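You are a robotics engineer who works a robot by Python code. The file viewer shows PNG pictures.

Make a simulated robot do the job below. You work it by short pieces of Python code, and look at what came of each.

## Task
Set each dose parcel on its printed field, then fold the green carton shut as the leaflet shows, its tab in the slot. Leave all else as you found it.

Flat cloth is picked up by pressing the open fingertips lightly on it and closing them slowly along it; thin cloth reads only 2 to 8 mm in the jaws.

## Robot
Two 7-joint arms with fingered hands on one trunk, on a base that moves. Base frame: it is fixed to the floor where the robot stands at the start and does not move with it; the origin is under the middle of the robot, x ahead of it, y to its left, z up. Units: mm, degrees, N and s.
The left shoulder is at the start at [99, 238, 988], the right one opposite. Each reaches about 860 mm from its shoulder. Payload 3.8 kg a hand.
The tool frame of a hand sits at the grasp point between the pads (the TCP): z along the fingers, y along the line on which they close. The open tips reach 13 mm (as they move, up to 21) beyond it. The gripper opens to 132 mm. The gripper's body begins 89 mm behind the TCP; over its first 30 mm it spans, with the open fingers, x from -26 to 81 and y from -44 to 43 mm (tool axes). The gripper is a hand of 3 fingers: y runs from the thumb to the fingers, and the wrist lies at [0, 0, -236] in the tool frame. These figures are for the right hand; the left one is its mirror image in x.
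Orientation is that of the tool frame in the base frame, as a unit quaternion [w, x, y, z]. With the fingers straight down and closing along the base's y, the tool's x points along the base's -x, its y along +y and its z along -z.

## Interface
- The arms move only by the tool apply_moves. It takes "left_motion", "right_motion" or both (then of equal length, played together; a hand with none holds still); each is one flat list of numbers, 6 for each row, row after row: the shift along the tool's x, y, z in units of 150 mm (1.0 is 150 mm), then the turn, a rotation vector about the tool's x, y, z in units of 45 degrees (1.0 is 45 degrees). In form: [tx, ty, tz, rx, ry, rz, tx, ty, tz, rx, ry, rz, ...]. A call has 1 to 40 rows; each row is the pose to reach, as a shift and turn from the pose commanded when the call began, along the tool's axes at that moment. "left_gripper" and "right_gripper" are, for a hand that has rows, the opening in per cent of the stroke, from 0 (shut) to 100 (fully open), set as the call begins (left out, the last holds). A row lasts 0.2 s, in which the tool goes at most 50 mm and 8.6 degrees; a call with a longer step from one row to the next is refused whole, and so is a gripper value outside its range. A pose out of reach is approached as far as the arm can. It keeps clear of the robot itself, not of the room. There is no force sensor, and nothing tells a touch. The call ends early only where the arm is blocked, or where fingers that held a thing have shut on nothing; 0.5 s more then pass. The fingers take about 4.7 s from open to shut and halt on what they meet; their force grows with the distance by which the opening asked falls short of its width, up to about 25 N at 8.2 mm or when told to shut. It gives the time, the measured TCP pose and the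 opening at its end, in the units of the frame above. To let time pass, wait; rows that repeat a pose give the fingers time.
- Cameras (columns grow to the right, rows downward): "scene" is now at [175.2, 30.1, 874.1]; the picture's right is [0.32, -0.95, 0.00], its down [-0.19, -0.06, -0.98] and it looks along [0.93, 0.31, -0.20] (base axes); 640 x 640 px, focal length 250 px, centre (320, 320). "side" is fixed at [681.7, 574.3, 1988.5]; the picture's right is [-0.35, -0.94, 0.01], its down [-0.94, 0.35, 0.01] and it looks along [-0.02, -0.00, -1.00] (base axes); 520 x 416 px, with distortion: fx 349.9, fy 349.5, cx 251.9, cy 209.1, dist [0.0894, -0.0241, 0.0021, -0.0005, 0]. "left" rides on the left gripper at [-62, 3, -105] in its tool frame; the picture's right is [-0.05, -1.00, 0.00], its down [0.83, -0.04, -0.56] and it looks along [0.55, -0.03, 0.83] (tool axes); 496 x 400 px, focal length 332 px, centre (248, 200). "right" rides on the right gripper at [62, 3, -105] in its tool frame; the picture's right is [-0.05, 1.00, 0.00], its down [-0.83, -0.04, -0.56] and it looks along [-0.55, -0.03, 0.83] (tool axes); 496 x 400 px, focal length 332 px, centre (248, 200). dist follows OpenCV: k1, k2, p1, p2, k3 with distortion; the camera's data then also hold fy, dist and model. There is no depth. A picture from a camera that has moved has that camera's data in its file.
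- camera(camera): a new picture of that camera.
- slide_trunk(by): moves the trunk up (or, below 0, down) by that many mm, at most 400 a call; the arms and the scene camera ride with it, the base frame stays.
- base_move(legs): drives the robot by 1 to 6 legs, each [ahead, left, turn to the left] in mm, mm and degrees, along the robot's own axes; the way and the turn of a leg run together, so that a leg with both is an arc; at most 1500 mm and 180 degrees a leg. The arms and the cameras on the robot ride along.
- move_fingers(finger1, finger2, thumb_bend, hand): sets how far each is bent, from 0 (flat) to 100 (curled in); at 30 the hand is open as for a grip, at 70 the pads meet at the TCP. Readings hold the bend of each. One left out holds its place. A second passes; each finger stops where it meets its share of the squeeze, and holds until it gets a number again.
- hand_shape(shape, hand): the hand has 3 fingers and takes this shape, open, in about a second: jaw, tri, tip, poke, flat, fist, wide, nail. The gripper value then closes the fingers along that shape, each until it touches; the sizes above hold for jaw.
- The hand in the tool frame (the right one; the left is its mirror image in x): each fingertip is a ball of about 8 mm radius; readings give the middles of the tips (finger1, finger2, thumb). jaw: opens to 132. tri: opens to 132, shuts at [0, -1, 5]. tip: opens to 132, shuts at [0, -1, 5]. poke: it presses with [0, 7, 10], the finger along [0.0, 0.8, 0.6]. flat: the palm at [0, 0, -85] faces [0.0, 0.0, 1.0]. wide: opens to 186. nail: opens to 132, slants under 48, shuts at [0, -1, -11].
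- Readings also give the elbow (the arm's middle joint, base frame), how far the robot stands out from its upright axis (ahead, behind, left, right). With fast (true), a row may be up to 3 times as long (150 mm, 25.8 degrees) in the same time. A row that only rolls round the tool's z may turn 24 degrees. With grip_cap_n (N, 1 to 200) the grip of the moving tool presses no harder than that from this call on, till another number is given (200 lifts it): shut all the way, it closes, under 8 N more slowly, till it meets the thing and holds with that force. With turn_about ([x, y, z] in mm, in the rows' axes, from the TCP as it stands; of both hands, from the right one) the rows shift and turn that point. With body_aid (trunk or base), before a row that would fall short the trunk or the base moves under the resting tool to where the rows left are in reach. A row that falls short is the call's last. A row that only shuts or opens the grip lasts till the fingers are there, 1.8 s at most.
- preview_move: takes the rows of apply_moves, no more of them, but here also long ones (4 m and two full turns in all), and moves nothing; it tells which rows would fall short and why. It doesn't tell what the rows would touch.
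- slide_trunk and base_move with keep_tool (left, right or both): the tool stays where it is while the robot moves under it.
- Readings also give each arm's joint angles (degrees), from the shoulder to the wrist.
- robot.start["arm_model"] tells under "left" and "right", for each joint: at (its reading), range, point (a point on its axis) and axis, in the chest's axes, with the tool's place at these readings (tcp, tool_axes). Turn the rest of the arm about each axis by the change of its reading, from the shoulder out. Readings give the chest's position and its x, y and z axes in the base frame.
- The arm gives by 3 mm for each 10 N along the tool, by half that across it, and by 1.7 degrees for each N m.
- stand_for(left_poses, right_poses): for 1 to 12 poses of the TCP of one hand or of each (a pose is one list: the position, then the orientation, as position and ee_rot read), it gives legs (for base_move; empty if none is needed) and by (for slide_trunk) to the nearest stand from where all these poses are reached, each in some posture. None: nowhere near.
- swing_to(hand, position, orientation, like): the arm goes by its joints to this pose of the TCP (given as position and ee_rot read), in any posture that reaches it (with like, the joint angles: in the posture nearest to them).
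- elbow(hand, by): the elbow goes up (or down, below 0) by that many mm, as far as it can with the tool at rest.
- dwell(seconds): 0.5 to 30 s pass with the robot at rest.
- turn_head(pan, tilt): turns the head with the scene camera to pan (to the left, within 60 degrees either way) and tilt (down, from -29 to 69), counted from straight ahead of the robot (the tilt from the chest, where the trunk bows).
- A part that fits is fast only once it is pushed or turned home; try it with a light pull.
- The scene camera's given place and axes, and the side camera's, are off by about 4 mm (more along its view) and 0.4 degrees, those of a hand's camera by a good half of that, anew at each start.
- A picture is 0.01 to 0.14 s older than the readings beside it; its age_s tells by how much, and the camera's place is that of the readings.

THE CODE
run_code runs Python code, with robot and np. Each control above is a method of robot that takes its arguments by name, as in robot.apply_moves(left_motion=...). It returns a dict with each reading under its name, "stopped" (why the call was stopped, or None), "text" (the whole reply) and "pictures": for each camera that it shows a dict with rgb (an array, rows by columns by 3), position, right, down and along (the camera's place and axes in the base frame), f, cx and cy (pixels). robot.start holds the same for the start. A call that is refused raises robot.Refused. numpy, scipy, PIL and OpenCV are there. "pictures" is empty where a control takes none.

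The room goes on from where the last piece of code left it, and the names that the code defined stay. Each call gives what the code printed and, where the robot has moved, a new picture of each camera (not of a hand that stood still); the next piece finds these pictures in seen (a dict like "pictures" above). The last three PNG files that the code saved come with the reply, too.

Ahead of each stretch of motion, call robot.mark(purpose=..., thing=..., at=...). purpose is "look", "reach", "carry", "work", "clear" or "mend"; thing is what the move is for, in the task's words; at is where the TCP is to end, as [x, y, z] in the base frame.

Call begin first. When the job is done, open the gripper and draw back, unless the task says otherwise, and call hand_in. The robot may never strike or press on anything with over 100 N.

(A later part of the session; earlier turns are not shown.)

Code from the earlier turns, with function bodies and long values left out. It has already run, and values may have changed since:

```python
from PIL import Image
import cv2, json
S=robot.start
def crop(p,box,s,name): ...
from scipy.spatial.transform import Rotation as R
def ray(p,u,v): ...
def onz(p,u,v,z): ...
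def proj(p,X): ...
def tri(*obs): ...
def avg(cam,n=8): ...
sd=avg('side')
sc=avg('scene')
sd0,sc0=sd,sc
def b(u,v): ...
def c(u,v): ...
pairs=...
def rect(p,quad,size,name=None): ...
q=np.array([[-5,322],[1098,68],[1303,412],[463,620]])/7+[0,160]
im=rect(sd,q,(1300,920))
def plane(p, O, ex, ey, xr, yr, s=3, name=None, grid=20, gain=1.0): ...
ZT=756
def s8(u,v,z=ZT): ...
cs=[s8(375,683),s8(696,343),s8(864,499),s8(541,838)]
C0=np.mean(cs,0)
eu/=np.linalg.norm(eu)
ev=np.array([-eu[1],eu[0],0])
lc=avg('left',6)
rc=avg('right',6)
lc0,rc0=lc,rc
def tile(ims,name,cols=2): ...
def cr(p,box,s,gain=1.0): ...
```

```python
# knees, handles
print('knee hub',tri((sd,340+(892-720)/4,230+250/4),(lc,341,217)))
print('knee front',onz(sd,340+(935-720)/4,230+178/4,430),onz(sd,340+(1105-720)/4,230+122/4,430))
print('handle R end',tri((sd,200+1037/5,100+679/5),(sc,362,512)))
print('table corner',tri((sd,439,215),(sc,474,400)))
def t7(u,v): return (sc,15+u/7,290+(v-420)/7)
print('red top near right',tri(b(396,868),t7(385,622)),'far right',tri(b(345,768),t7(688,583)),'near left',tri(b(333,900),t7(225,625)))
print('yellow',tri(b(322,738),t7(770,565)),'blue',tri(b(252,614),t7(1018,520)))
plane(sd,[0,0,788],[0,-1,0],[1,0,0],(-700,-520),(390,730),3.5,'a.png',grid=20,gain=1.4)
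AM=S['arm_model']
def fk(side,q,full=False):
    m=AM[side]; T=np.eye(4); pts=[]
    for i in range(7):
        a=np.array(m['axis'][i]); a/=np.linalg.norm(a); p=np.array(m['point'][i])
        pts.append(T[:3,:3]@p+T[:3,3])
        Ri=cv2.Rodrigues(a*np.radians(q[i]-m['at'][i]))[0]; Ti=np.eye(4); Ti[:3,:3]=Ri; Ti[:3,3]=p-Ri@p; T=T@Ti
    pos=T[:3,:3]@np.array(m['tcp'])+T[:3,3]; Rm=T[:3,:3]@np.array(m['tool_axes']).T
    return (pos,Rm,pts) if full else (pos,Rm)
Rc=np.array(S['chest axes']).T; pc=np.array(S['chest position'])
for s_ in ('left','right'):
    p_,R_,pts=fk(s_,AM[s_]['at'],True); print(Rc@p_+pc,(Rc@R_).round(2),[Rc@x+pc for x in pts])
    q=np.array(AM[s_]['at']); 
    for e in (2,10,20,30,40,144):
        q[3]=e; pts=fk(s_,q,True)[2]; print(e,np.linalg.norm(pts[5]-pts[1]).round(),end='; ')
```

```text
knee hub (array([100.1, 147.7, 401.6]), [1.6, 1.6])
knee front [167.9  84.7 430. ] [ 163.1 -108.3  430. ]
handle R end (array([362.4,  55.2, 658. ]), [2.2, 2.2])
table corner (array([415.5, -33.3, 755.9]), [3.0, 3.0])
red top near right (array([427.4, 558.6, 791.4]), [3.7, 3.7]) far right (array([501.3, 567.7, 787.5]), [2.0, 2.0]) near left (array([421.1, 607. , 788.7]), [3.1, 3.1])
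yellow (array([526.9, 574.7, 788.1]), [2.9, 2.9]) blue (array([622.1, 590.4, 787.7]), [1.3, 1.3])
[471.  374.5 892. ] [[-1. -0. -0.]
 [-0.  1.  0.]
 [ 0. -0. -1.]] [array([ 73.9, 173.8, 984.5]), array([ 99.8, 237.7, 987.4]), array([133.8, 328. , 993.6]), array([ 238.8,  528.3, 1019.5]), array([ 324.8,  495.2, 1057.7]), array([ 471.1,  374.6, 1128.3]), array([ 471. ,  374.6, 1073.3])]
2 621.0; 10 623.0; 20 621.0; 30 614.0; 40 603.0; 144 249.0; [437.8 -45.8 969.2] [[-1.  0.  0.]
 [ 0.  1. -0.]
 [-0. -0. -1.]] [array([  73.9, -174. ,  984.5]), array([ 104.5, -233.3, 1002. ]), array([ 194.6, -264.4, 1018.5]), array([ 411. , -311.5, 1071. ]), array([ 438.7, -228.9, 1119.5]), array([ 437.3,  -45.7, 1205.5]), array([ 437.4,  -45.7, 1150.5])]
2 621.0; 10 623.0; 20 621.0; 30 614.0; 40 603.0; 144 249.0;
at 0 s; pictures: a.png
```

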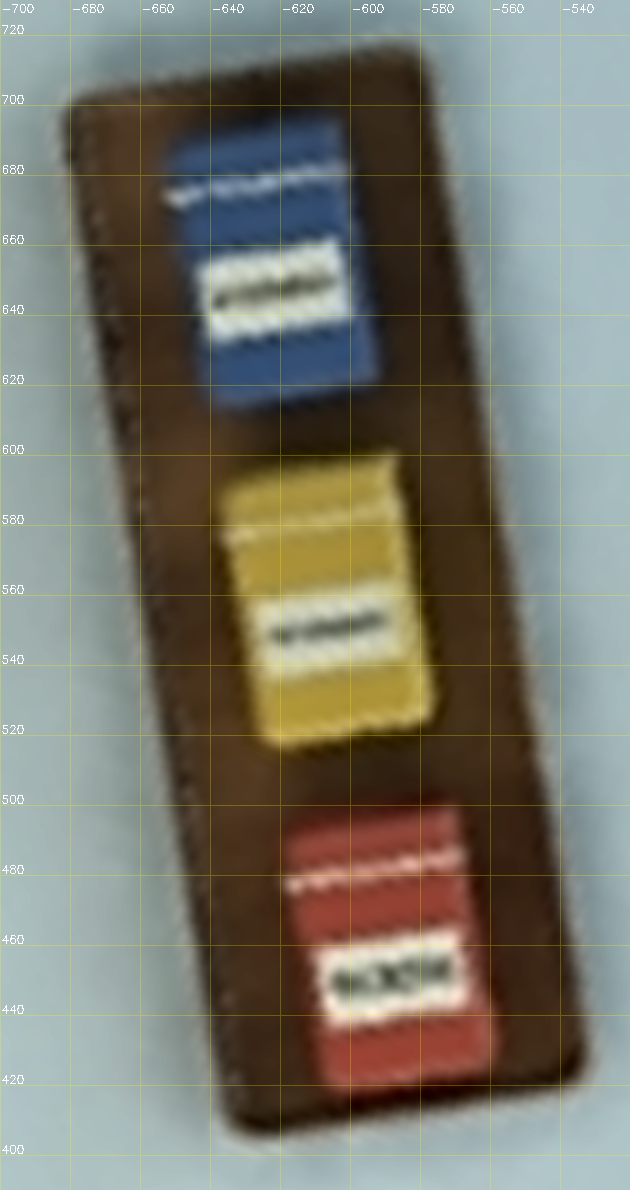

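```python
from scipy.spatial.transform import Slerp
ST=dict(S)
def q2R(q): return R.from_quat([q[1],q[2],q[3],q[0]]).as_matrix()
def R2q(M): x,y,z,w=R.from_matrix(M).as_quat(); return [w,x,y,z]
def meas(side): return np.array(ST[side+'_position'],float),q2R(ST[side+'_ee_rot'])
def upd(r,show=('left','right')):
    ST.update({k:v for k,v in r.items() if k!='pictures'})
    if r.get('stopped'): print('STOPPED:',r['stopped'])
    for s_ in show:
        print(s_,ST[s_+'_position'],ST[s_+'_ee_rot'],'gap',ST.get(s_+'_finger_gap'),'tips',ST[s_+'_fingertips'],'q',ST[s_+'_joint angles'])
    return r
robot.mark(purpose='reach',thing='dose parcels and green carton',at=[572,603,893])
r=upd(robot.base_move(legs=[[143,183,5.0]]))
print(r['text'])
```

```text
STOPPED: stopped in leg 1: the robot was blocked; the commanded pose is now the measured one
left [551.6, 541.3, 890.6] [-0.001, -0.03, 1.0, 0.001] gap 131.9 tips [[-11.5, 73.6, 5.1], [12.7, 73.6, 4.9], [0.0, -74.0, 4.1]] q [81.0, 91.9, -22.7, 106.2, -79.6, 110.4, -50.5]
right [544.4, 117.9, 969.3] [0.001, -0.031, 1.0, 0.0] gap 132.0 tips [[12.7, 73.8, 5.0], [-11.6, 74.5, 4.8], [0.6, -74.3, 3.6]] q [127.3, 47.1, -50.2, 102.9, 107.4, -115.2, 0.4]
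time_s: 8.0
left_position: [551.6, 541.3, 890.6]
left_ee_rot: [-0.001, -0.03, 1.0, 0.001]
left_finger_gap: 131.9
left_shape: jaw
left_bend: [30.0, 30.0, 30.0]
left_fingertips: [[-11.5, 73.6, 5.1], [12.7, 73.6, 4.9], [0.0, -74.0, 4.1]]
left_joint angles: [81.0, 91.9, -22.7, 106.2, -79.6, 110.4, -50.5]
left_elbow: [310.6, 676.7, 1019.6]
right_position: [544.4, 117.9, 969.3]
right_ee_rot: [0.001, -0.031, 1.0, 0.0]
right_finger_gap: 132.0
right_shape: jaw
right_bend: [30.0, 30.0, 30.0]
right_fingertips: [[12.7, 73.8, 5.0], [-11.6, 74.5, 4.8], [0.6, -74.3, 3.6]]
right_joint angles: [127.3, 47.1, -50.2, 102.9, 107.4, -115.2, 0.4]
right_elbow: [534.0, -148.8, 1070.2]
trunk travel left (down, up): [-294.0, 188.0]
robot x, y, heading: [106.2, 140.5, 3.5]
stands out: [558.0, 290.0, 598.0, 378.0]
chest position: [161.6, 140.8, 995.3]
chest axes: [[0.8378, 0.0511, -0.5436], [-0.061, 0.9981, -0.0002], [0.5426, 0.0334, 0.8394]]
head pan, tilt: [18.6, 11.8]
stopped in leg 1: the robot was blocked; the commanded pose is now the measured one
at 8 s; pictures: scene, right, left, side
```

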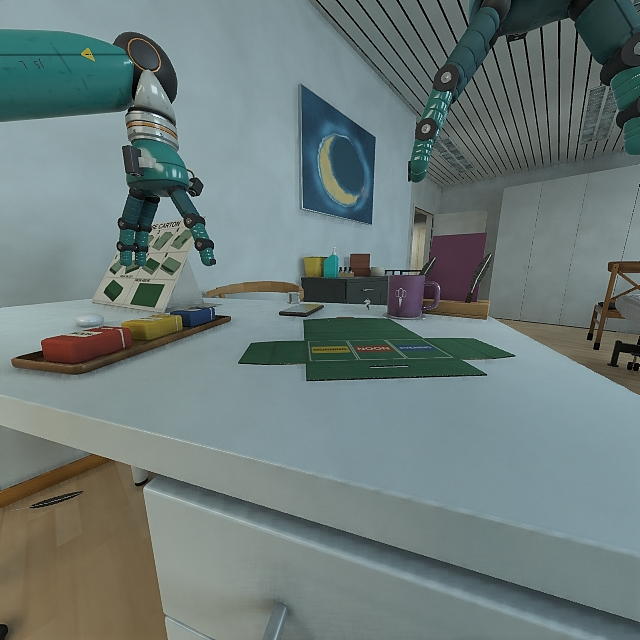

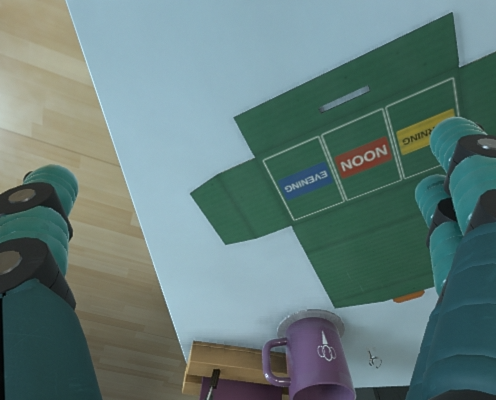

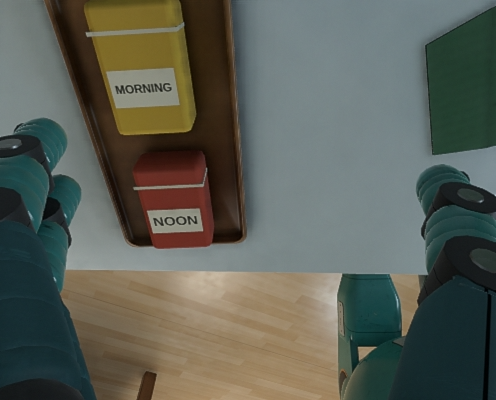

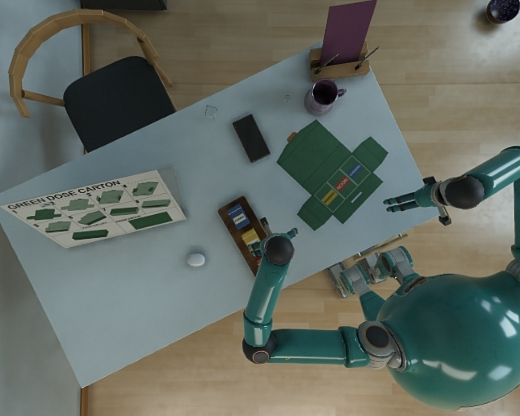

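```python
sd=avg('side',4); sc=avg('scene',4); lc=avg('left',4); rc=avg('right',4)
sc1,lc1,rc1=sc,lc,rc
tile([cr(lc,(70,0,260,260),3.5,1.5),cr(sc,(0,290,240,385),3,1.5),cr(sd,(315,220,435,320),5.5,1.5),cr(sc,(85,210,205,320),6,1.4)],'a.png')
tile([plane(lc,[0,0,788],[0,-1,0],[1,0,0],(-660,-540),(400,620),5,grid=20,gain=1.4),plane(sc,[0,0,788],[0,-1,0],[1,0,0],(-660,-540),(400,620),5,grid=20,gain=1.4)],'b.png')
plane(rc,C0,eu,ev,(-200,200),(-120,270),3,'c.png',gain=1.1)
```

```text
at 8 s; pictures: a.png, b.png, c.png
```

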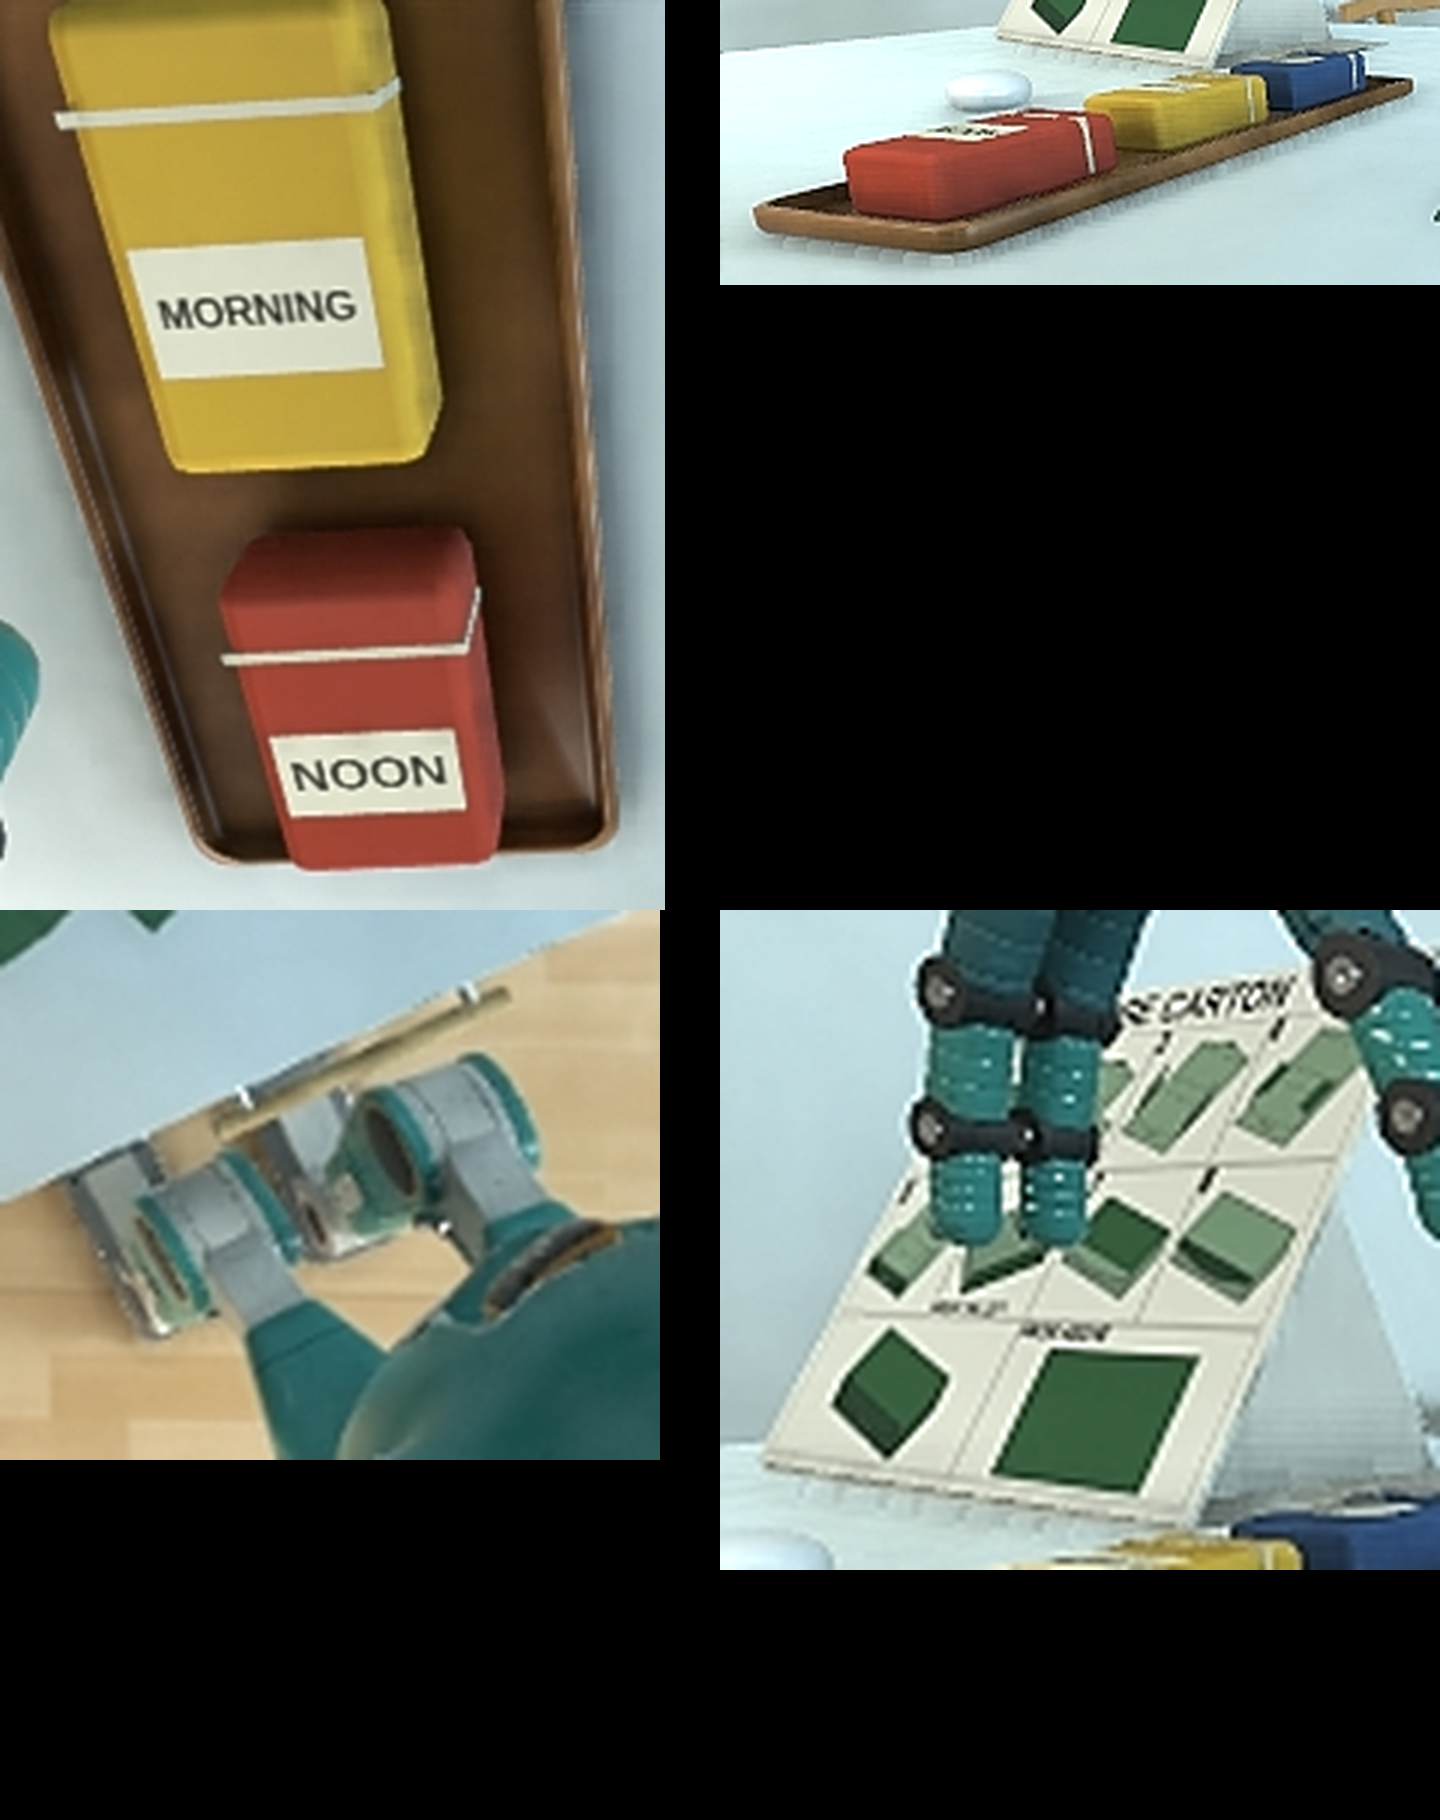

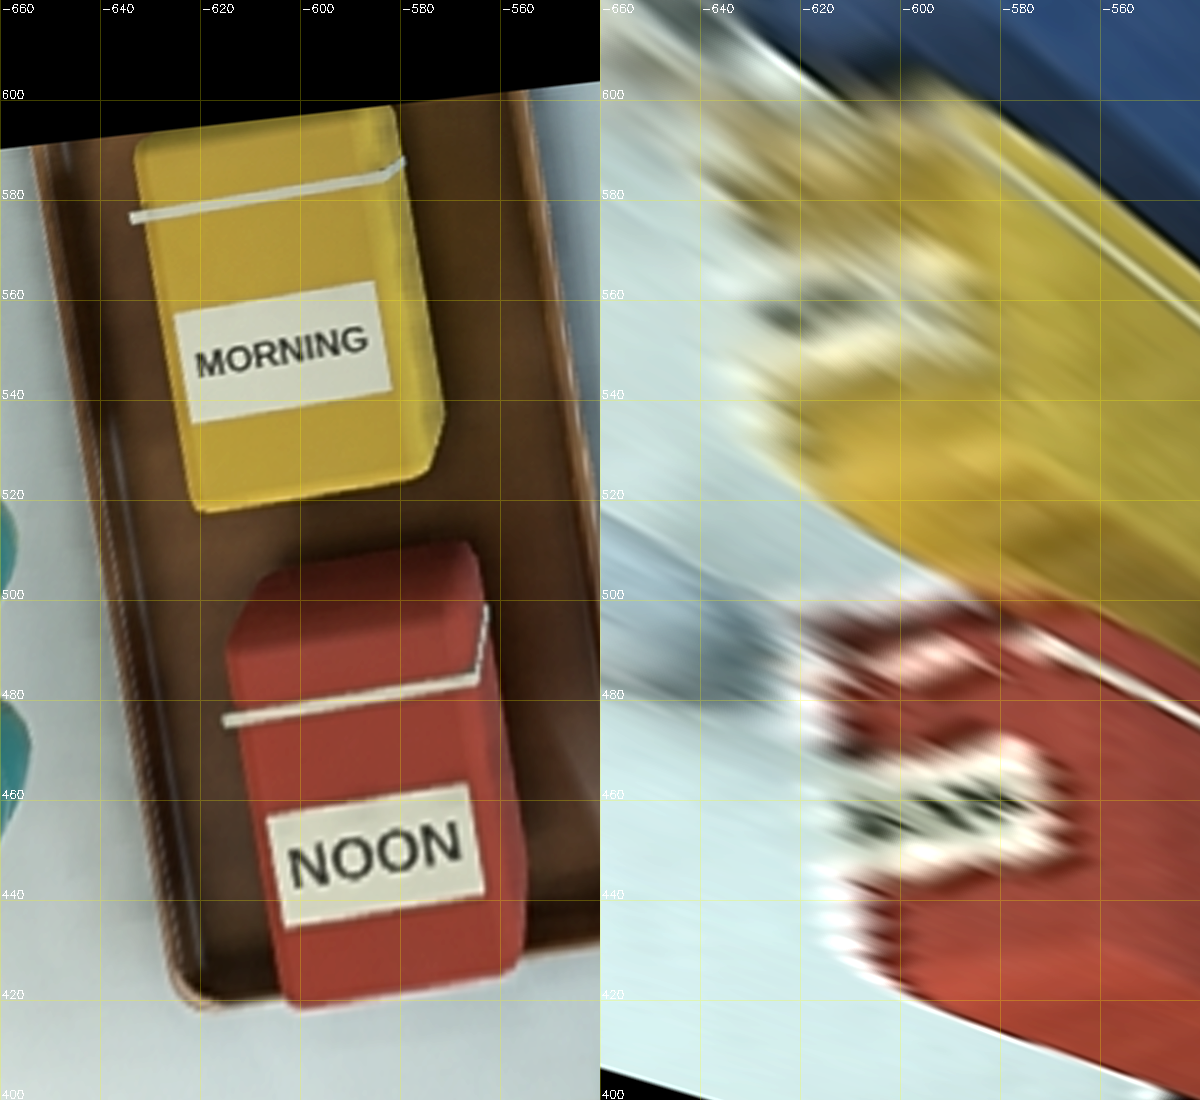

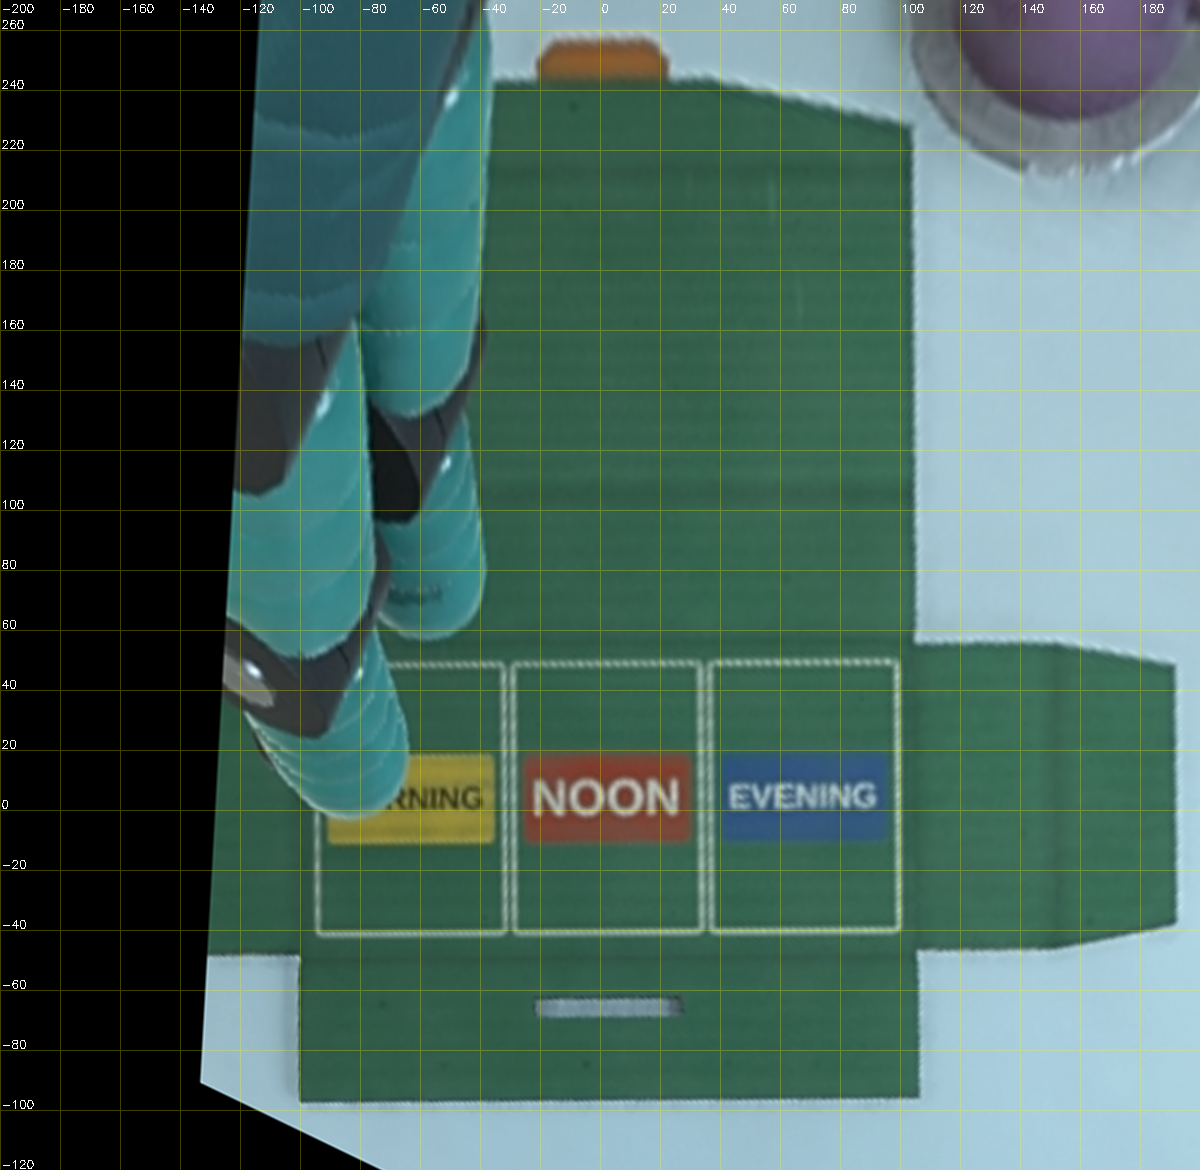

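```python
from scipy.optimize import least_squares
from scipy.ndimage import map_coordinates
CAMS=['side','scene','left','right']
MNT={k:np.zeros(6) for k in CAMS}
def corr(p,d):
    A=np.stack([p['right'],p['down'],p['along']],1); q=dict(p)
    q['position']=p['position']+A@d[:3]; B=A@R.from_rotvec(np.radians(d[3:6])).as_matrix()
    q['right'],q['down'],q['along']=B.T; return q
def fix(p,cam): return corr(p,MNT[cam])
# dims: a half length, b half width, fw front edge, sw wall crease, se flap end, sb flap end half width, lv lid corner v, le lid end v, lw lid end half width
DIM=np.array([101.5,50.5,99,148,187.5,42.5,221,237,35.])
POSE=np.array([C0[0]+3,C0[1],26.3,759.,2.0])
def edges(D):
    a,b_,fw,sw,se,sb,lv,le,lw=D; E=[]
    pts=[(0,-fw),(a,-fw),(a,-b_),(sw,-b_),(se,-sb),(se,sb),(sw,b_),(a,b_),(a,lv),(lw,le),(22,le)]
    for i in range(len(pts)-1):
        E.append((pts[i],pts[i+1])); E.append(((-pts[i+1][0],pts[i+1][1]),(-pts[i][0],pts[i][1])))
    return np.array(E)
def cw(uv,pose,z=None):
    th=np.radians(pose[2]); v_=np.array([np.cos(th),np.sin(th),0]); u_=np.array([np.sin(th),-np.cos(th),0])
    uv=np.atleast_2d(uv); return np.array([pose[0],pose[1],pose[3] if z is None else z])+uv[:,:1]*u_+uv[:,1:2]*v_
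def epts(p,D,pose,ei,t):
    E=edges(D); A=cw(E[ei,0],pose); B=cw(E[ei,1],pose); X=A+(B-A)*t[:,None]; d=B-A; d/=np.linalg.norm(d,axis=1)[:,None]
    n=np.stack([d[:,1],-d[:,0],0*d[:,0]],1)
    near=((p['position']-X)*n).sum(1)>0; X[near,2]-=pose[4]
    return X,d,n
def detect(p,D,pose,W=8):
    E=edges(D); ei=[];t=[]
    for i,e in enumerate(E):
        L=np.linalg.norm(e[1]-e[0])
        for s_ in np.arange(6,L-5,5): ei.append(i); t.append(s_/L)
    ei=np.array(ei);t=np.array(t); X,d,n=epts(p,D,pose,ei,t)
    x=proj(p,X); tt=proj(p,X+d)-x; tt/=np.linalg.norm(tt,axis=1)[:,None]; nn=np.stack([tt[:,1],-tt[:,0]],1)
    nn*=np.sign(((proj(p,X+n)-x)*nn).sum(1))[:,None]
    img=p['rgb'].astype(float); H,Wd=img.shape[:2]; out=[]; ss=np.arange(-W-4,W+4.01,0.25)
    for k in range(len(x)):
        if (X[k]-p['position'])@p['along']<30 or not(W<x[k,0]<Wd-W and W<x[k,1]<H-W): continue
        pp=x[k]+ss[:,None]*nn[k]-0.5
        col=np.mean([np.stack([map_coordinates(img[...,c_],[pp[:,1]+o*tt[k,1],pp[:,0]+o*tt[k,0]],order=1,mode='nearest') for c_ in range(3)],1) for o in (-1,0,1)],0)
        lum=col@[.3,.59,.11]; g=np.gradient(lum); j=16+np.argmax(g[16:-16]); ci=col[j-14:j-9].mean(0); co=col[j+10:j+15].mean(0)
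        if not(ci[1]>1.25*ci[0] and ci[1]>1.1*ci[2] and co[0]>1.8*ci[0] and co[0]>0.72*co[1] and co[2]>0.95*co[1]): continue
        mid=(ci+co)@[.3,.59,.11]/2; seg=lum[j-5:j+6]
        if not(seg[0]<mid<seg[-1]): continue
        m=np.argmax(seg>mid); s0=ss[j-5+m-1]+0.25*(mid-seg[m-1])/(seg[m]-seg[m-1])
        out.append([ei[k],t[k],*(x[k]+s0*nn[k]),*nn[k]])
    return np.array(out)
def eres(p,D,pose,o):
    X,_,_=epts(p,D,pose,o[:,0].astype(int),o[:,1]); return ((proj(p,X)-o[:,2:4])*o[:,4:6]).sum(1)
PICS=[('side',sd0),('scene',sc0),('left',lc0),('right',rc0),('scene',sc1),('left',lc1),('right',rc1)]
SIG={'side':[3,3,6,.3,.3,.3],'scene':[3,3,6,.3,.3,.3],'left':[1.6,1.6,3,.17,.17,.17],'right':[1.6,1.6,3,.17,.17,.17]}
EXTRA=[]
def BA(PICS,its=3):
    global DIM,POSE
    n=len(PICS); x=np.concatenate([DIM,POSE,*[MNT[k] for k in CAMS],np.zeros(4),np.zeros(6*n)]); D0=DIM.copy()
    def cam(x,i): k=CAMS.index(PICS[i][0]); return corr(PICS[i][1],x[14+6*k:20+6*k]+x[42+6*i:48+6*i])
    for it in range(its):
        obs=[detect(cam(x,i),x[:9],x[9:14],(4 if PICS[i][0] in('side','scene') else 10) if it==0 else 3) for i in range(n)]
        def f(x):
            r=[(eres(cam(x,i),x[:9],x[9:14],obs[i])+x[38+CAMS.index(PICS[i][0])])/0.4 for i in range(n) if len(obs[i])]
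            r=[np.sign(a)*np.sqrt(2*(np.sqrt(1+a*a)-1)) for a in r]
            r+=[x[14+6*k:20+6*k]/SIG[c_] for k,c_ in enumerate(CAMS)]+[x[38:42]/0.2,(x[42:].reshape(-1,6)/[.6,.6,.6,.08,.08,.08]).ravel(),(x[:9]-D0)/5,[(x[13]-2)/0.7]]
            r+=[e({c_:x[14+6*k:20+6*k] for k,c_ in enumerate(CAMS)},x[9:14]) for e in EXTRA]
            return np.concatenate(r)
        s=least_squares(f,x); x=s.x
    sg=np.sqrt(np.diag(np.linalg.inv(s.jac.T@s.jac)))
    DIM=x[:9];POSE=x[9:14]
    for k,c_ in enumerate(CAMS): MNT[c_]=x[14+6*k:20+6*k]
    with np.printoptions(precision=2):
        print('n',[len(o) for o in obs],'rms',[round(float(eres(cam(x,i),DIM,POSE,obs[i]).std()),2) for i in range(n) if len(obs[i])])
        print('DIM',DIM,'POSE',POSE,'+-',sg[9:14]); print(MNT,x[38:42]); print(x[42:].reshape(-1,6))
BA(PICS)
```

```text
n [224, 202, 16, 66, 215, 27, 143] rms [0.05, 0.12, 0.1, 0.07, 0.12, 0.09, 0.06]
DIM [100.77  49.51  97.85 146.25 184.77  41.9  218.36 234.06  34.18] POSE [636.54 241.63  26.71 762.02   1.99] +- [1.4  1.22 0.1  1.65 0.3 ]
{'side': array([ 1.81, -1.04,  6.82,  0.03,  0.06, -0.27]), 'scene': array([-1.13, -4.04,  3.74,  0.12, -0.18, -0.13]), 'left': array([ 1.79,  0.3 , -1.24, -0.01,  0.08,  0.05]), 'right': array([ 1.48, -0.66,  2.82, -0.05,  0.06,  0.01])} [ 0.05 -0.11 -0.   -0.1 ]
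[[ 0.07 -0.04  0.07  0.    0.   -0.02]
 [ 0.13 -0.1  -0.28 -0.    0.04  0.01]
 [ 0.28  0.31 -0.   -0.02  0.01  0.03]
 [-0.57 -0.52 -0.14  0.03 -0.07  0.01]
 [-0.17 -0.07  0.32  0.01 -0.05 -0.02]
 [-0.03 -0.27 -0.05  0.02  0.01 -0.02]
 [ 0.78  0.42  0.26 -0.04  0.08 -0.01]]
at 8 s; pictures: none, as the robot has not moved
```

```python
L1=fix(lc1,'left'); S1=fix(sc1,'scene'); SD=fix(sd0,'side')
def l35(u,v): return (L1,70+u/3.5,v/3.5)
def s3(u,v): return (S1,(u-720)/3,290+v/3)
print('red band top right',tri(l35(468,648),s3(1081,117)),'bottom',tri(l35(479,591),s3(1095,174)))
print('yellow band top right',tri(l35(380,100),s3(1248,77)),'bottom',tri(l35(399,82),s3(1254,123)))
zt=793
tile([plane(L1,[0,0,zt],[0,-1,0],[1,0,0],(-670,-540),(400,710),4,grid=20,gain=1.4),plane(SD,[0,0,zt],[0,-1,0],[1,0,0],(-670,-540),(400,710),4,grid=20,gain=1.4)],'b.png')
for nm,cs_ in (('Y',[(128,251),(363,238),(385,366),(163,380)]),('R',[(270,736),(455,729),(467,808),(289,816)])):
    X=np.array([onz(*l35(*c_),zt) for c_ in cs_]); d=X[0]-X[1]+X[3]-X[2]; print(nm,X.mean(0),np.degrees(np.arctan2(d[1],d[0]))-90,np.linalg.norm(d)/2)
CMD={s_:meas(s_) for s_ in('left','right')}
def Rdown(yh,tilt=0,toward=0):
    # fingers down, tool y along heading yh; then fingers lean by tilt toward heading 'toward'
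    M=R.from_euler('z',yh-90,degrees=True).as_matrix()@np.diag([-1.,1,-1])
    a=np.radians(toward); return R.from_rotvec(np.radians(tilt)*np.array([np.sin(a),-np.cos(a),0])).as_matrix()@M
def seg(a,b_,n,ease=False):
    sl=Slerp([0,1],R.from_matrix([a[1],b_[1]])); ts=np.arange(1,n+1)/n
    if ease: ts=0.5*ts+0.5*(3*ts**2-2*ts**3)
    return [(np.array(a[0])*(1-t)+np.array(b_[0])*t,sl(min(t,1)).as_matrix()) for t in ts]
def path(a,wps,v=35,w=7.5,smooth=1):
    out=[]; s0=a
    for wp in wps:
        vv=wp[2] if len(wp)>2 else v
        n=max(1,int(np.ceil(max(np.linalg.norm(np.array(wp[0])-a[0])/vv,np.degrees(R.from_matrix(a[1].T@wp[1]).magnitude())/w))))
        out+=seg(a,wp,n); a=(np.array(wp[0],float),wp[1])
    for k in range(smooth):
        P_=[s0[0]]+[o[0] for o in out]
        out=[((P_[i]+2*P_[i+1]+P_[i+2])/4,out[i][1]) for i in range(len(out)-1)]+[out[-1]]
    return out
def rows(side,poses):
    p0,R0=CMD[side]; o=[]
    for p,M in poses: o+=list(R0.T@(np.array(p)-p0)/150)+list(np.degrees(R.from_matrix(R0.T@M).as_rotvec())/45)
    return [float(x) for x in o]
def go(L=None,Rt=None,lg=None,rg=None,preview=False,quiet=False,**kw):
    n=max(len(L or []),len(Rt or [])); a=dict(kw); ends={}
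    for s_,ps,g in(('left',L,lg),('right',Rt,rg)):
        if ps:
            ps=list(ps)+[ps[-1]]*(n-len(ps)); a[s_+'_motion']=rows(s_,ps); ends[s_]=(np.array(ps[-1][0],float),ps[-1][1])
            if g is not None and not preview: a[s_+'_gripper']=float(g)
    if preview: print(n,'rows:',robot.preview_move(**a)['text']); return
    r=upd(robot.apply_moves(**a),show=() if quiet else tuple(ends))
    for s_ in ends:
        m=meas(s_); print('  err',s_,m[0]-ends[s_][0],np.degrees(R.from_matrix(m[1]@ends[s_][1].T).as_rotvec()),'t',ST['time_s'])
        CMD[s_]=m if r.get('stopped') else ends[s_]
    if r.get('stopped'): print(r['text'][-500:])
    return r
go(L=path(CMD['left'],[([558,603,835],Rdown(99)),([558,603,786],Rdown(99),20)]),Rt=path(CMD['right'],[([620,-60,900],Rdown(93.5))]),preview=True)
```

```text
red band top right (array([488. , 562.1, 794.5]), [0.6, 0.6]) bottom (array([488.1, 561.7, 767.7]), [1.0, 1.0])
yellow band top right (array([586.5, 579.4, 795. ]), [0.3, 0.3]) bottom (array([586.7, 580.4, 767.1]), [0.5, 0.5])
Y [551.5 600.2 793. ] 9.752725354021294 39.740931382806174
R [453.  582.1 793. ] 9.377091573337168 40.19367151928304
6 rows: every row is in reach
left fingertips at the last pose, as now bent (base frame): [[557.0, 676.0, 782.0], [534.0, 672.0, 782.0], [569.0, 527.0, 784.0]]
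right fingertips at the last pose, as now bent (base frame): [[602.0, 13.0, 895.0], [626.0, 15.0, 895.0], [623.0, -135.0, 896.0]]
at 8 s; pictures: scene, side, b.png
```

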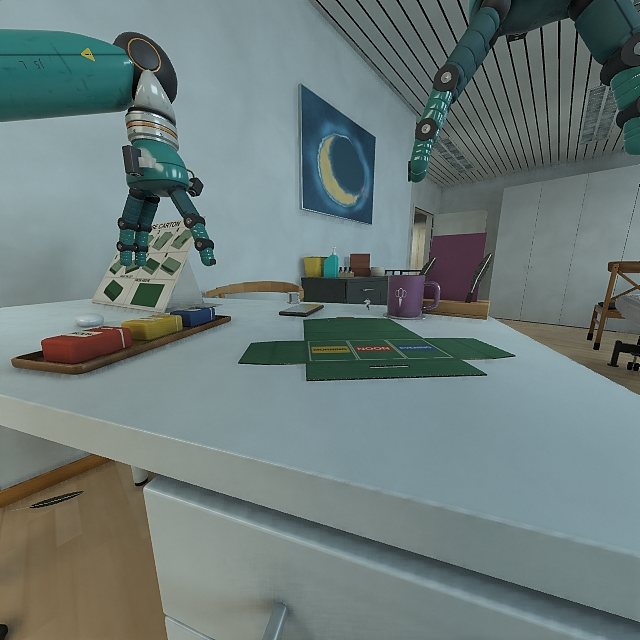

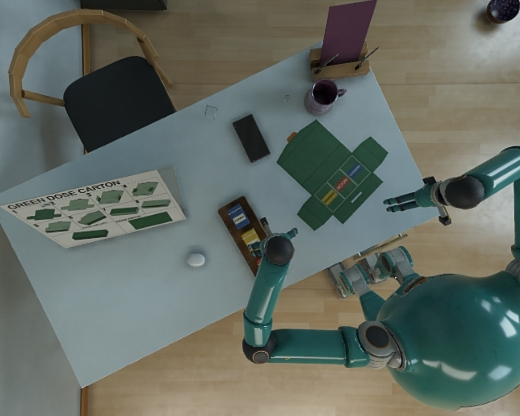

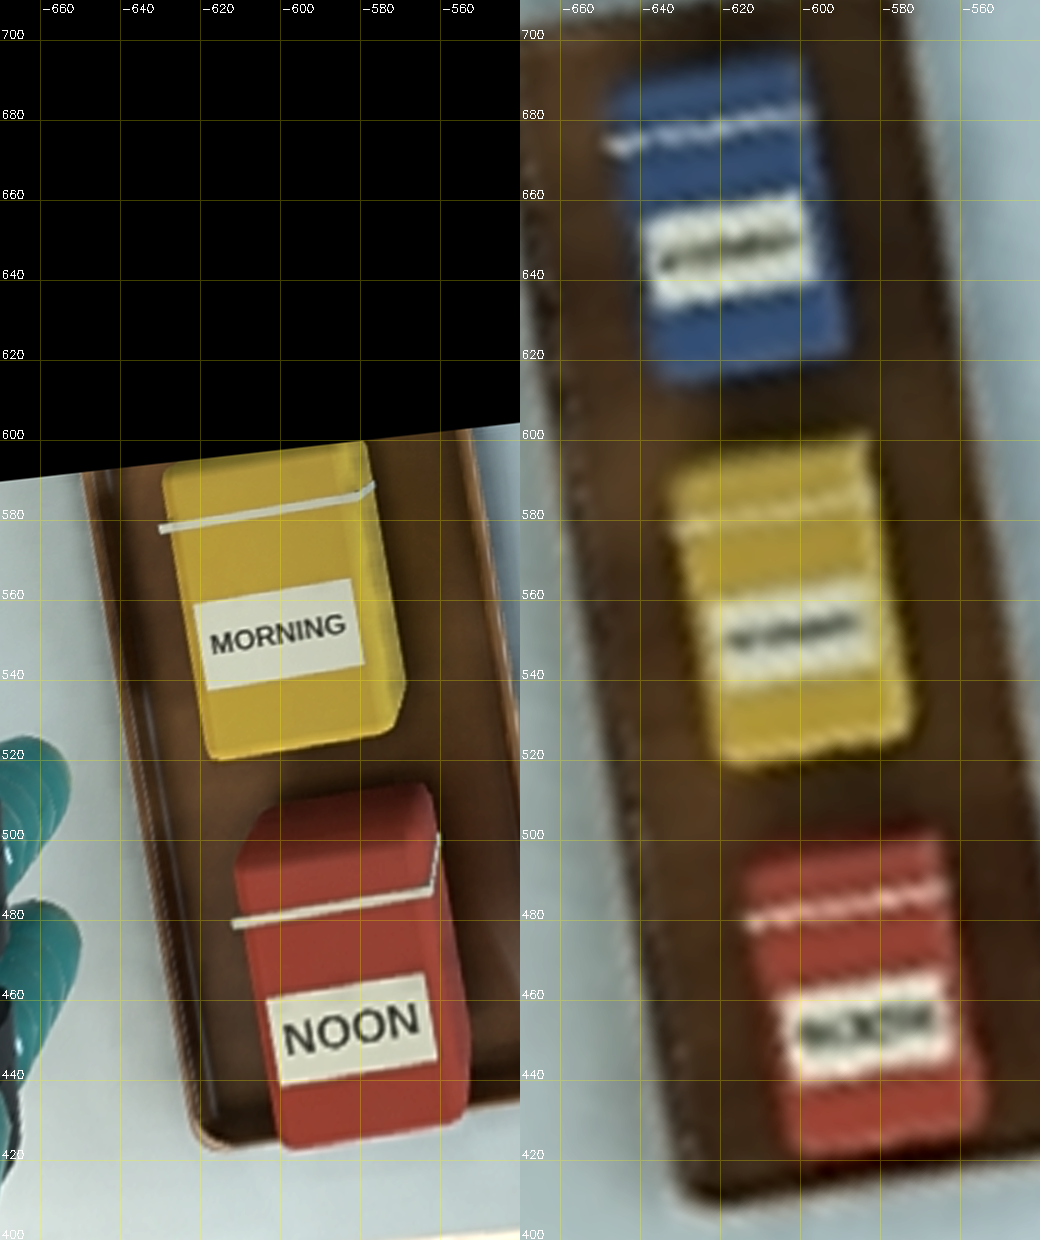

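```python
robot.mark(purpose='reach',thing='MORNING dose parcel',at=[560,602,792])
go(L=seg(CMD['left'],([560.3,601.7,830],Rdown(99.6)),9,True),Rt=seg(CMD['right'],([650,-10,900],Rdown(110,20,30)),9,True),lg=53,rg=40)
lc=robot.camera(camera='left')['pictures']['left']
plane(fix(lc,'left'),[0,0,794.5],[0,-1,0],[1,0,0],(-670,-540),(400,620),4,'b.png',grid=20,gain=1.4)
```

```text
left [559.9, 598.4, 830.5] [0.002, -0.083, 0.997, -0.002] gap 69.7 tips [[-11.9, 41.6, 5.5], [12.3, 42.4, 4.8], [0.0, -43.8, 5.0]] q [70.5, 98.9, -28.1, 101.0, -80.9, 95.5, -57.4]
right [649.5, -10.5, 901.6] [0.163, -0.169, 0.97, 0.061] gap 52.6 tips [[12.5, 34.5, 4.9], [-11.5, 34.2, 5.1], [0.2, -34.0, 3.8]] q [113.2, 78.6, -55.1, 115.5, 92.4, -87.5, -41.2]
  err left [-0.4 -3.3  0.5] [-0.2 -0.2 -0.1] t 10.3
  err right [-0.5 -0.5  1.6] [ 0.2  0.1 -0.2] t 10.3
at 10 s; pictures: scene, right, left, side, b.png
```

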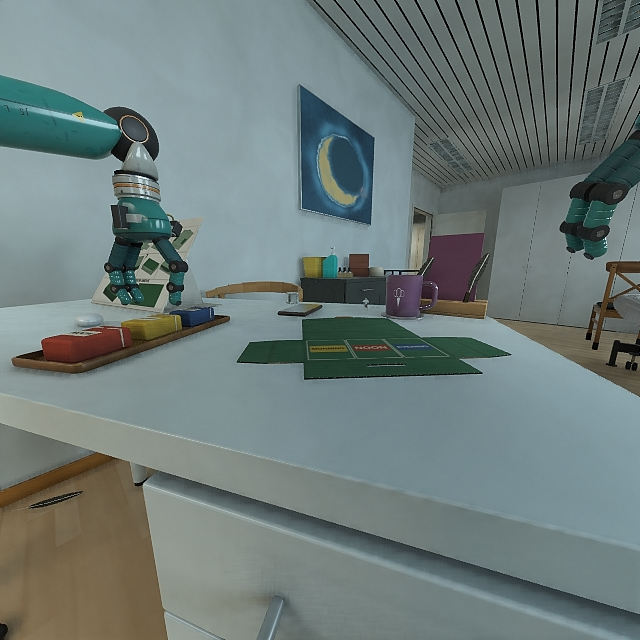

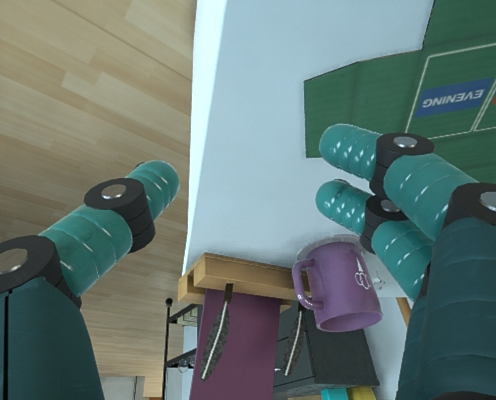

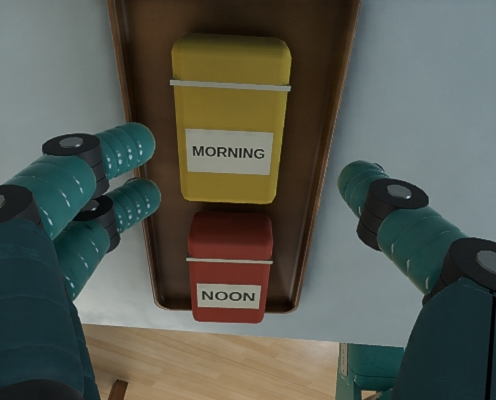

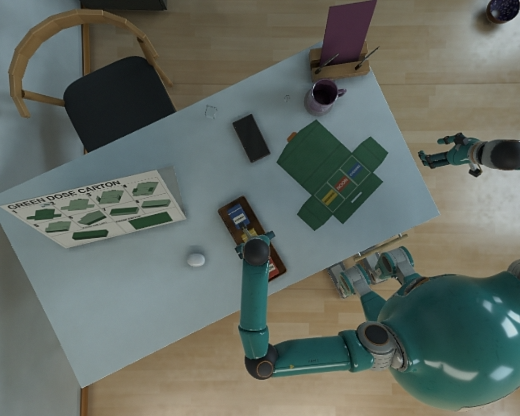

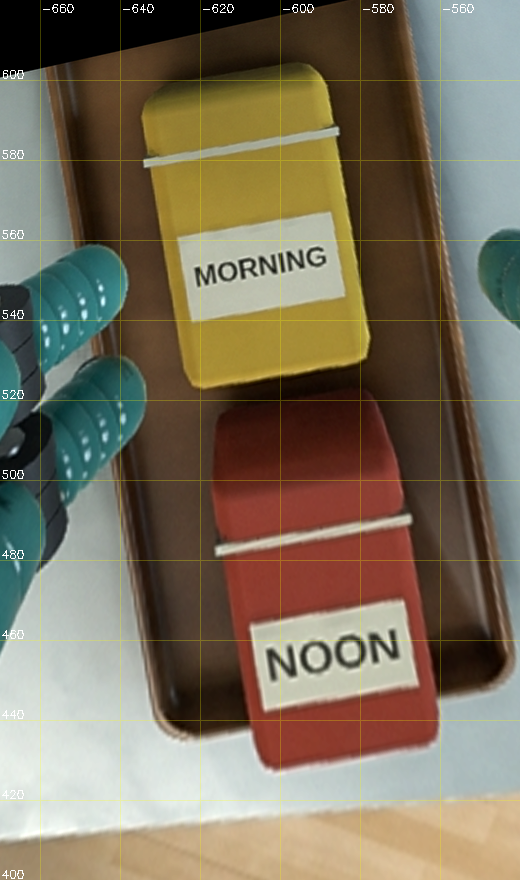

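```python
def chk(r,side,p=None):
    Rc=np.array(r['chest axes']).T; pc=np.array(r['chest position'])
    p_,R_=fk(side,r[side+'_joint angles']); m=np.array(r[side+'_position']); M=q2R(r[side+'_ee_rot'])
    print(side,'fk',Rc@p_+pc,'meas',m,'chest',pc,'robot',r['robot x, y, heading'],'' if p is None else ('cam in tool',M.T@(p['position']-m)))
chk(S,'left',lc0); chk(r,'left',lc1); chk(ST,'left',lc)
chk(S,'right',rc0); chk(r,'right',rc1); chk(ST,'right',seen['right'])
r2=robot.camera(camera='left'); print(r2['text']); print(lc['position'],seen['left']['position'],r2['pictures']['left']['position'])
print(sc1['position'],seen['scene']['position'],sc1['along']*1000,seen['scene']['along']*1000)
PICS+=[('scene',seen['scene']),('right',seen['right'])]; BA(PICS)
```

```text
left fk [470.8 374.7 891.7] meas [469.2 374.6 893. ] chest [ 57.1  -0.1 995.4] robot [-2.6, 1.6, -0.2] ('cam in tool', array([ -63.5,    2.4, -103.9]))
left fk [551.6 540.1 891.3] meas [551.6 541.3 890.6] chest [161.6 140.8 995.3] robot [106.2, 140.5, 3.5] ('cam in tool', array([ -61.2,    1.5, -104.7]))
left fk [559.6 599.2 828.8] meas [559.9 598.4 830.5] chest [160.4 140.1 995.1] robot [105.9, 140.4, 3.5] ('cam in tool', array([ -61.5,    4.2, -101.9]))
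right fk [438.  -45.9 969.6] meas [436.5 -45.3 969.4] chest [ 57.1  -0.1 995.4] robot [-2.6, 1.6, -0.2] ('cam in tool', array([  62. ,    3.6, -105.3]))
right fk [544.6 118.1 968.8] meas [544.4 117.9 969.3] chest [161.6 140.8 995.3] robot [106.2, 140.5, 3.5] ('cam in tool', array([  63.6,    3.9, -104.7]))
right fk [649.6 -10.7 901.3] meas [649.5 -10.5 901.6] chest [160.4 140.1 995.1] robot [105.9, 140.4, 3.5] ('cam in tool', array([  62.5,    3.5, -103.5]))
taken
[619.4 613.1 932.6] [619.4 613.1 932.6] [619.4 613.1 932.6]
[278.  178.1 874. ] [277.2 177.7 873.4] [ 907.1  367.9 -204.4] [ 907.4  367.5 -203.8]
n [224, 204, 16, 66, 216, 27, 143, 218, 35] rms [0.05, 0.12, 0.1, 0.06, 0.12, 0.1, 0.06, 0.12, 0.14]
DIM [100.87  49.46  97.94 146.34 184.96  41.86 218.58 234.3   34.04] POSE [637.08 243.03  26.77 763.32   2.07] +- [1.15 1.12 0.1  1.42 0.25]
{'side': array([ 1.09, -0.68,  4.01,  0.03,  0.02, -0.33]), 'scene': array([-1.18, -5.19,  2.84,  0.15, -0.23, -0.14]), 'left': array([ 0.78,  0.41, -2.31, -0.03,  0.05,  0.03]), 'right': array([ 2.27,  0.39,  1.  , -0.03,  0.08, -0.01])} [ 0.05 -0.08 -0.03 -0.03]
[[ 0.04 -0.03  0.04  0.    0.   -0.02]
 [-0.09 -0.21 -0.04 -0.01  0.01  0.01]
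 [ 0.24  0.3  -0.06 -0.02  0.01  0.04]
 [-0.65 -0.38  0.05  0.01 -0.08  0.  ]
 [-0.7  -0.34  0.97 -0.   -0.1  -0.03]
 [-0.13 -0.24 -0.03  0.01  0.   -0.03]
 [ 0.99  0.7   0.81 -0.06  0.1  -0.03]
 [ 0.74  0.34 -0.91  0.03  0.07  0.01]
 [-0.02 -0.27 -0.82  0.04  0.    0.02]]
at 10 s; pictures: none, as the robot has not moved
```

```python
CH=[np.array(r['chest position']),np.array(ST['chest position'])]; CA=[np.array(r['chest axes']).T,np.array(ST['chest axes']).T]
def best(side,st=None):
    st=st or ST
    Rc=np.array(st['chest axes']).T; pc=np.array(st['chest position'])
    near=[i for i in range(len(CH)) if np.linalg.norm(CH[i]-pc)<4]
    if near: pc=np.mean([CH[i] for i in near],0); Rc=np.mean([CA[i] for i in near],0)
    p_,R_=fk(side,st[side+'_joint angles']); M=R.from_matrix([Rc@R_,q2R(st[side+'_ee_rot'])]).mean().as_matrix()
    return (Rc@p_+pc+np.array(st[side+'_position']))/2,M
def fuse(p,side,st=None):
    st=st or ST; t,M=best(side,st); off=M@np.array([-62 if side=='left' else 62,3,-104.7])
    q=dict(p); t=(2*t+(p['position']-off))/3; q['position']=t+off; q['tcp']=t; q['M']=M; q['tips']=np.array(st[side+'_fingertips']); return q
def snap(cam,n=3):
    p=avg(cam,n); return fuse(p,cam) if cam in('left','right') else p
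sc2=snap('scene',6); rc2=snap('right'); lc2=snap('left')
PICS=[('side',sd0),('scene',sc0),('left',fuse(lc0,'left',S)),('right',fuse(rc0,'right',S)),('scene',sc1),('left',fuse(lc1,'left',r)),('right',fuse(rc1,'right',r)),('scene',sc2),('right',rc2)]
BA(PICS)
la=fix(fuse(lc1,'left',r),'left'); lb=fix(lc2,'left')
for a_,b_ in zip([(128,251),(363,238),(385,366),(163,380)],[(185,128.5),(274,133),(270.5,175),(187,171.5)]): print(tri((la,70+a_[0]/3.5,a_[1]/3.5),(lb,*b_)))
tile([cr(sc2,(555,170,640,270),7,1.4),cr(sc2,(95,225,195,315),7,1.4),cr(rc2,(80,140,200,260),5.5,1.3),cr(rc2,(305,110,435,240),5.3,1.3)],'a.png')
```

```text
n [224, 204, 16, 66, 216, 27, 143, 217, 35] rms [0.05, 0.12, 0.1, 0.06, 0.12, 0.1, 0.06, 0.11, 0.13]
DIM [100.93  49.53  98.03 146.4  185.08  41.93 218.7  234.45  34.  ] POSE [636.93 242.74  26.75 763.27   2.05] +- [1.15 1.12 0.1  1.42 0.25]
{'side': array([ 1.13, -0.76,  3.64,  0.02,  0.02, -0.3 ]), 'scene': array([-1.19, -5.14,  2.45,  0.15, -0.2 , -0.13]), 'left': array([ 1.2 ,  0.53, -2.36, -0.03,  0.06,  0.06]), 'right': array([ 2.34, -0.38,  0.32, -0.04,  0.07,  0.  ])} [ 0.04 -0.08 -0.01 -0.06]
[[ 0.05 -0.03  0.04  0.    0.   -0.02]
 [-0.09 -0.2  -0.07 -0.01  0.01  0.01]
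 [ 0.33  0.15 -0.15 -0.    0.02  0.03]
 [-0.58 -0.25 -0.    0.   -0.08  0.01]
 [-0.7  -0.34  0.99 -0.   -0.1  -0.03]
 [-0.16 -0.08  0.06 -0.   -0.   -0.02]
 [ 1.03  0.59  0.57 -0.05  0.1  -0.02]
 [ 0.75  0.34 -0.89  0.03  0.07  0.01]
 [-0.13 -0.39 -0.55  0.04 -0.01  0.01]]
(array([555.9, 627.7, 782.2]), [0.5, 0.5])
(array([563.8, 585.4, 785.2]), [0.2, 0.2])
(array([542. , 581.5, 786.9]), [0.3, 0.3])
(array([533.2, 623.7, 783.4]), [0.7, 0.7])
at 10 s; pictures: a.png
```

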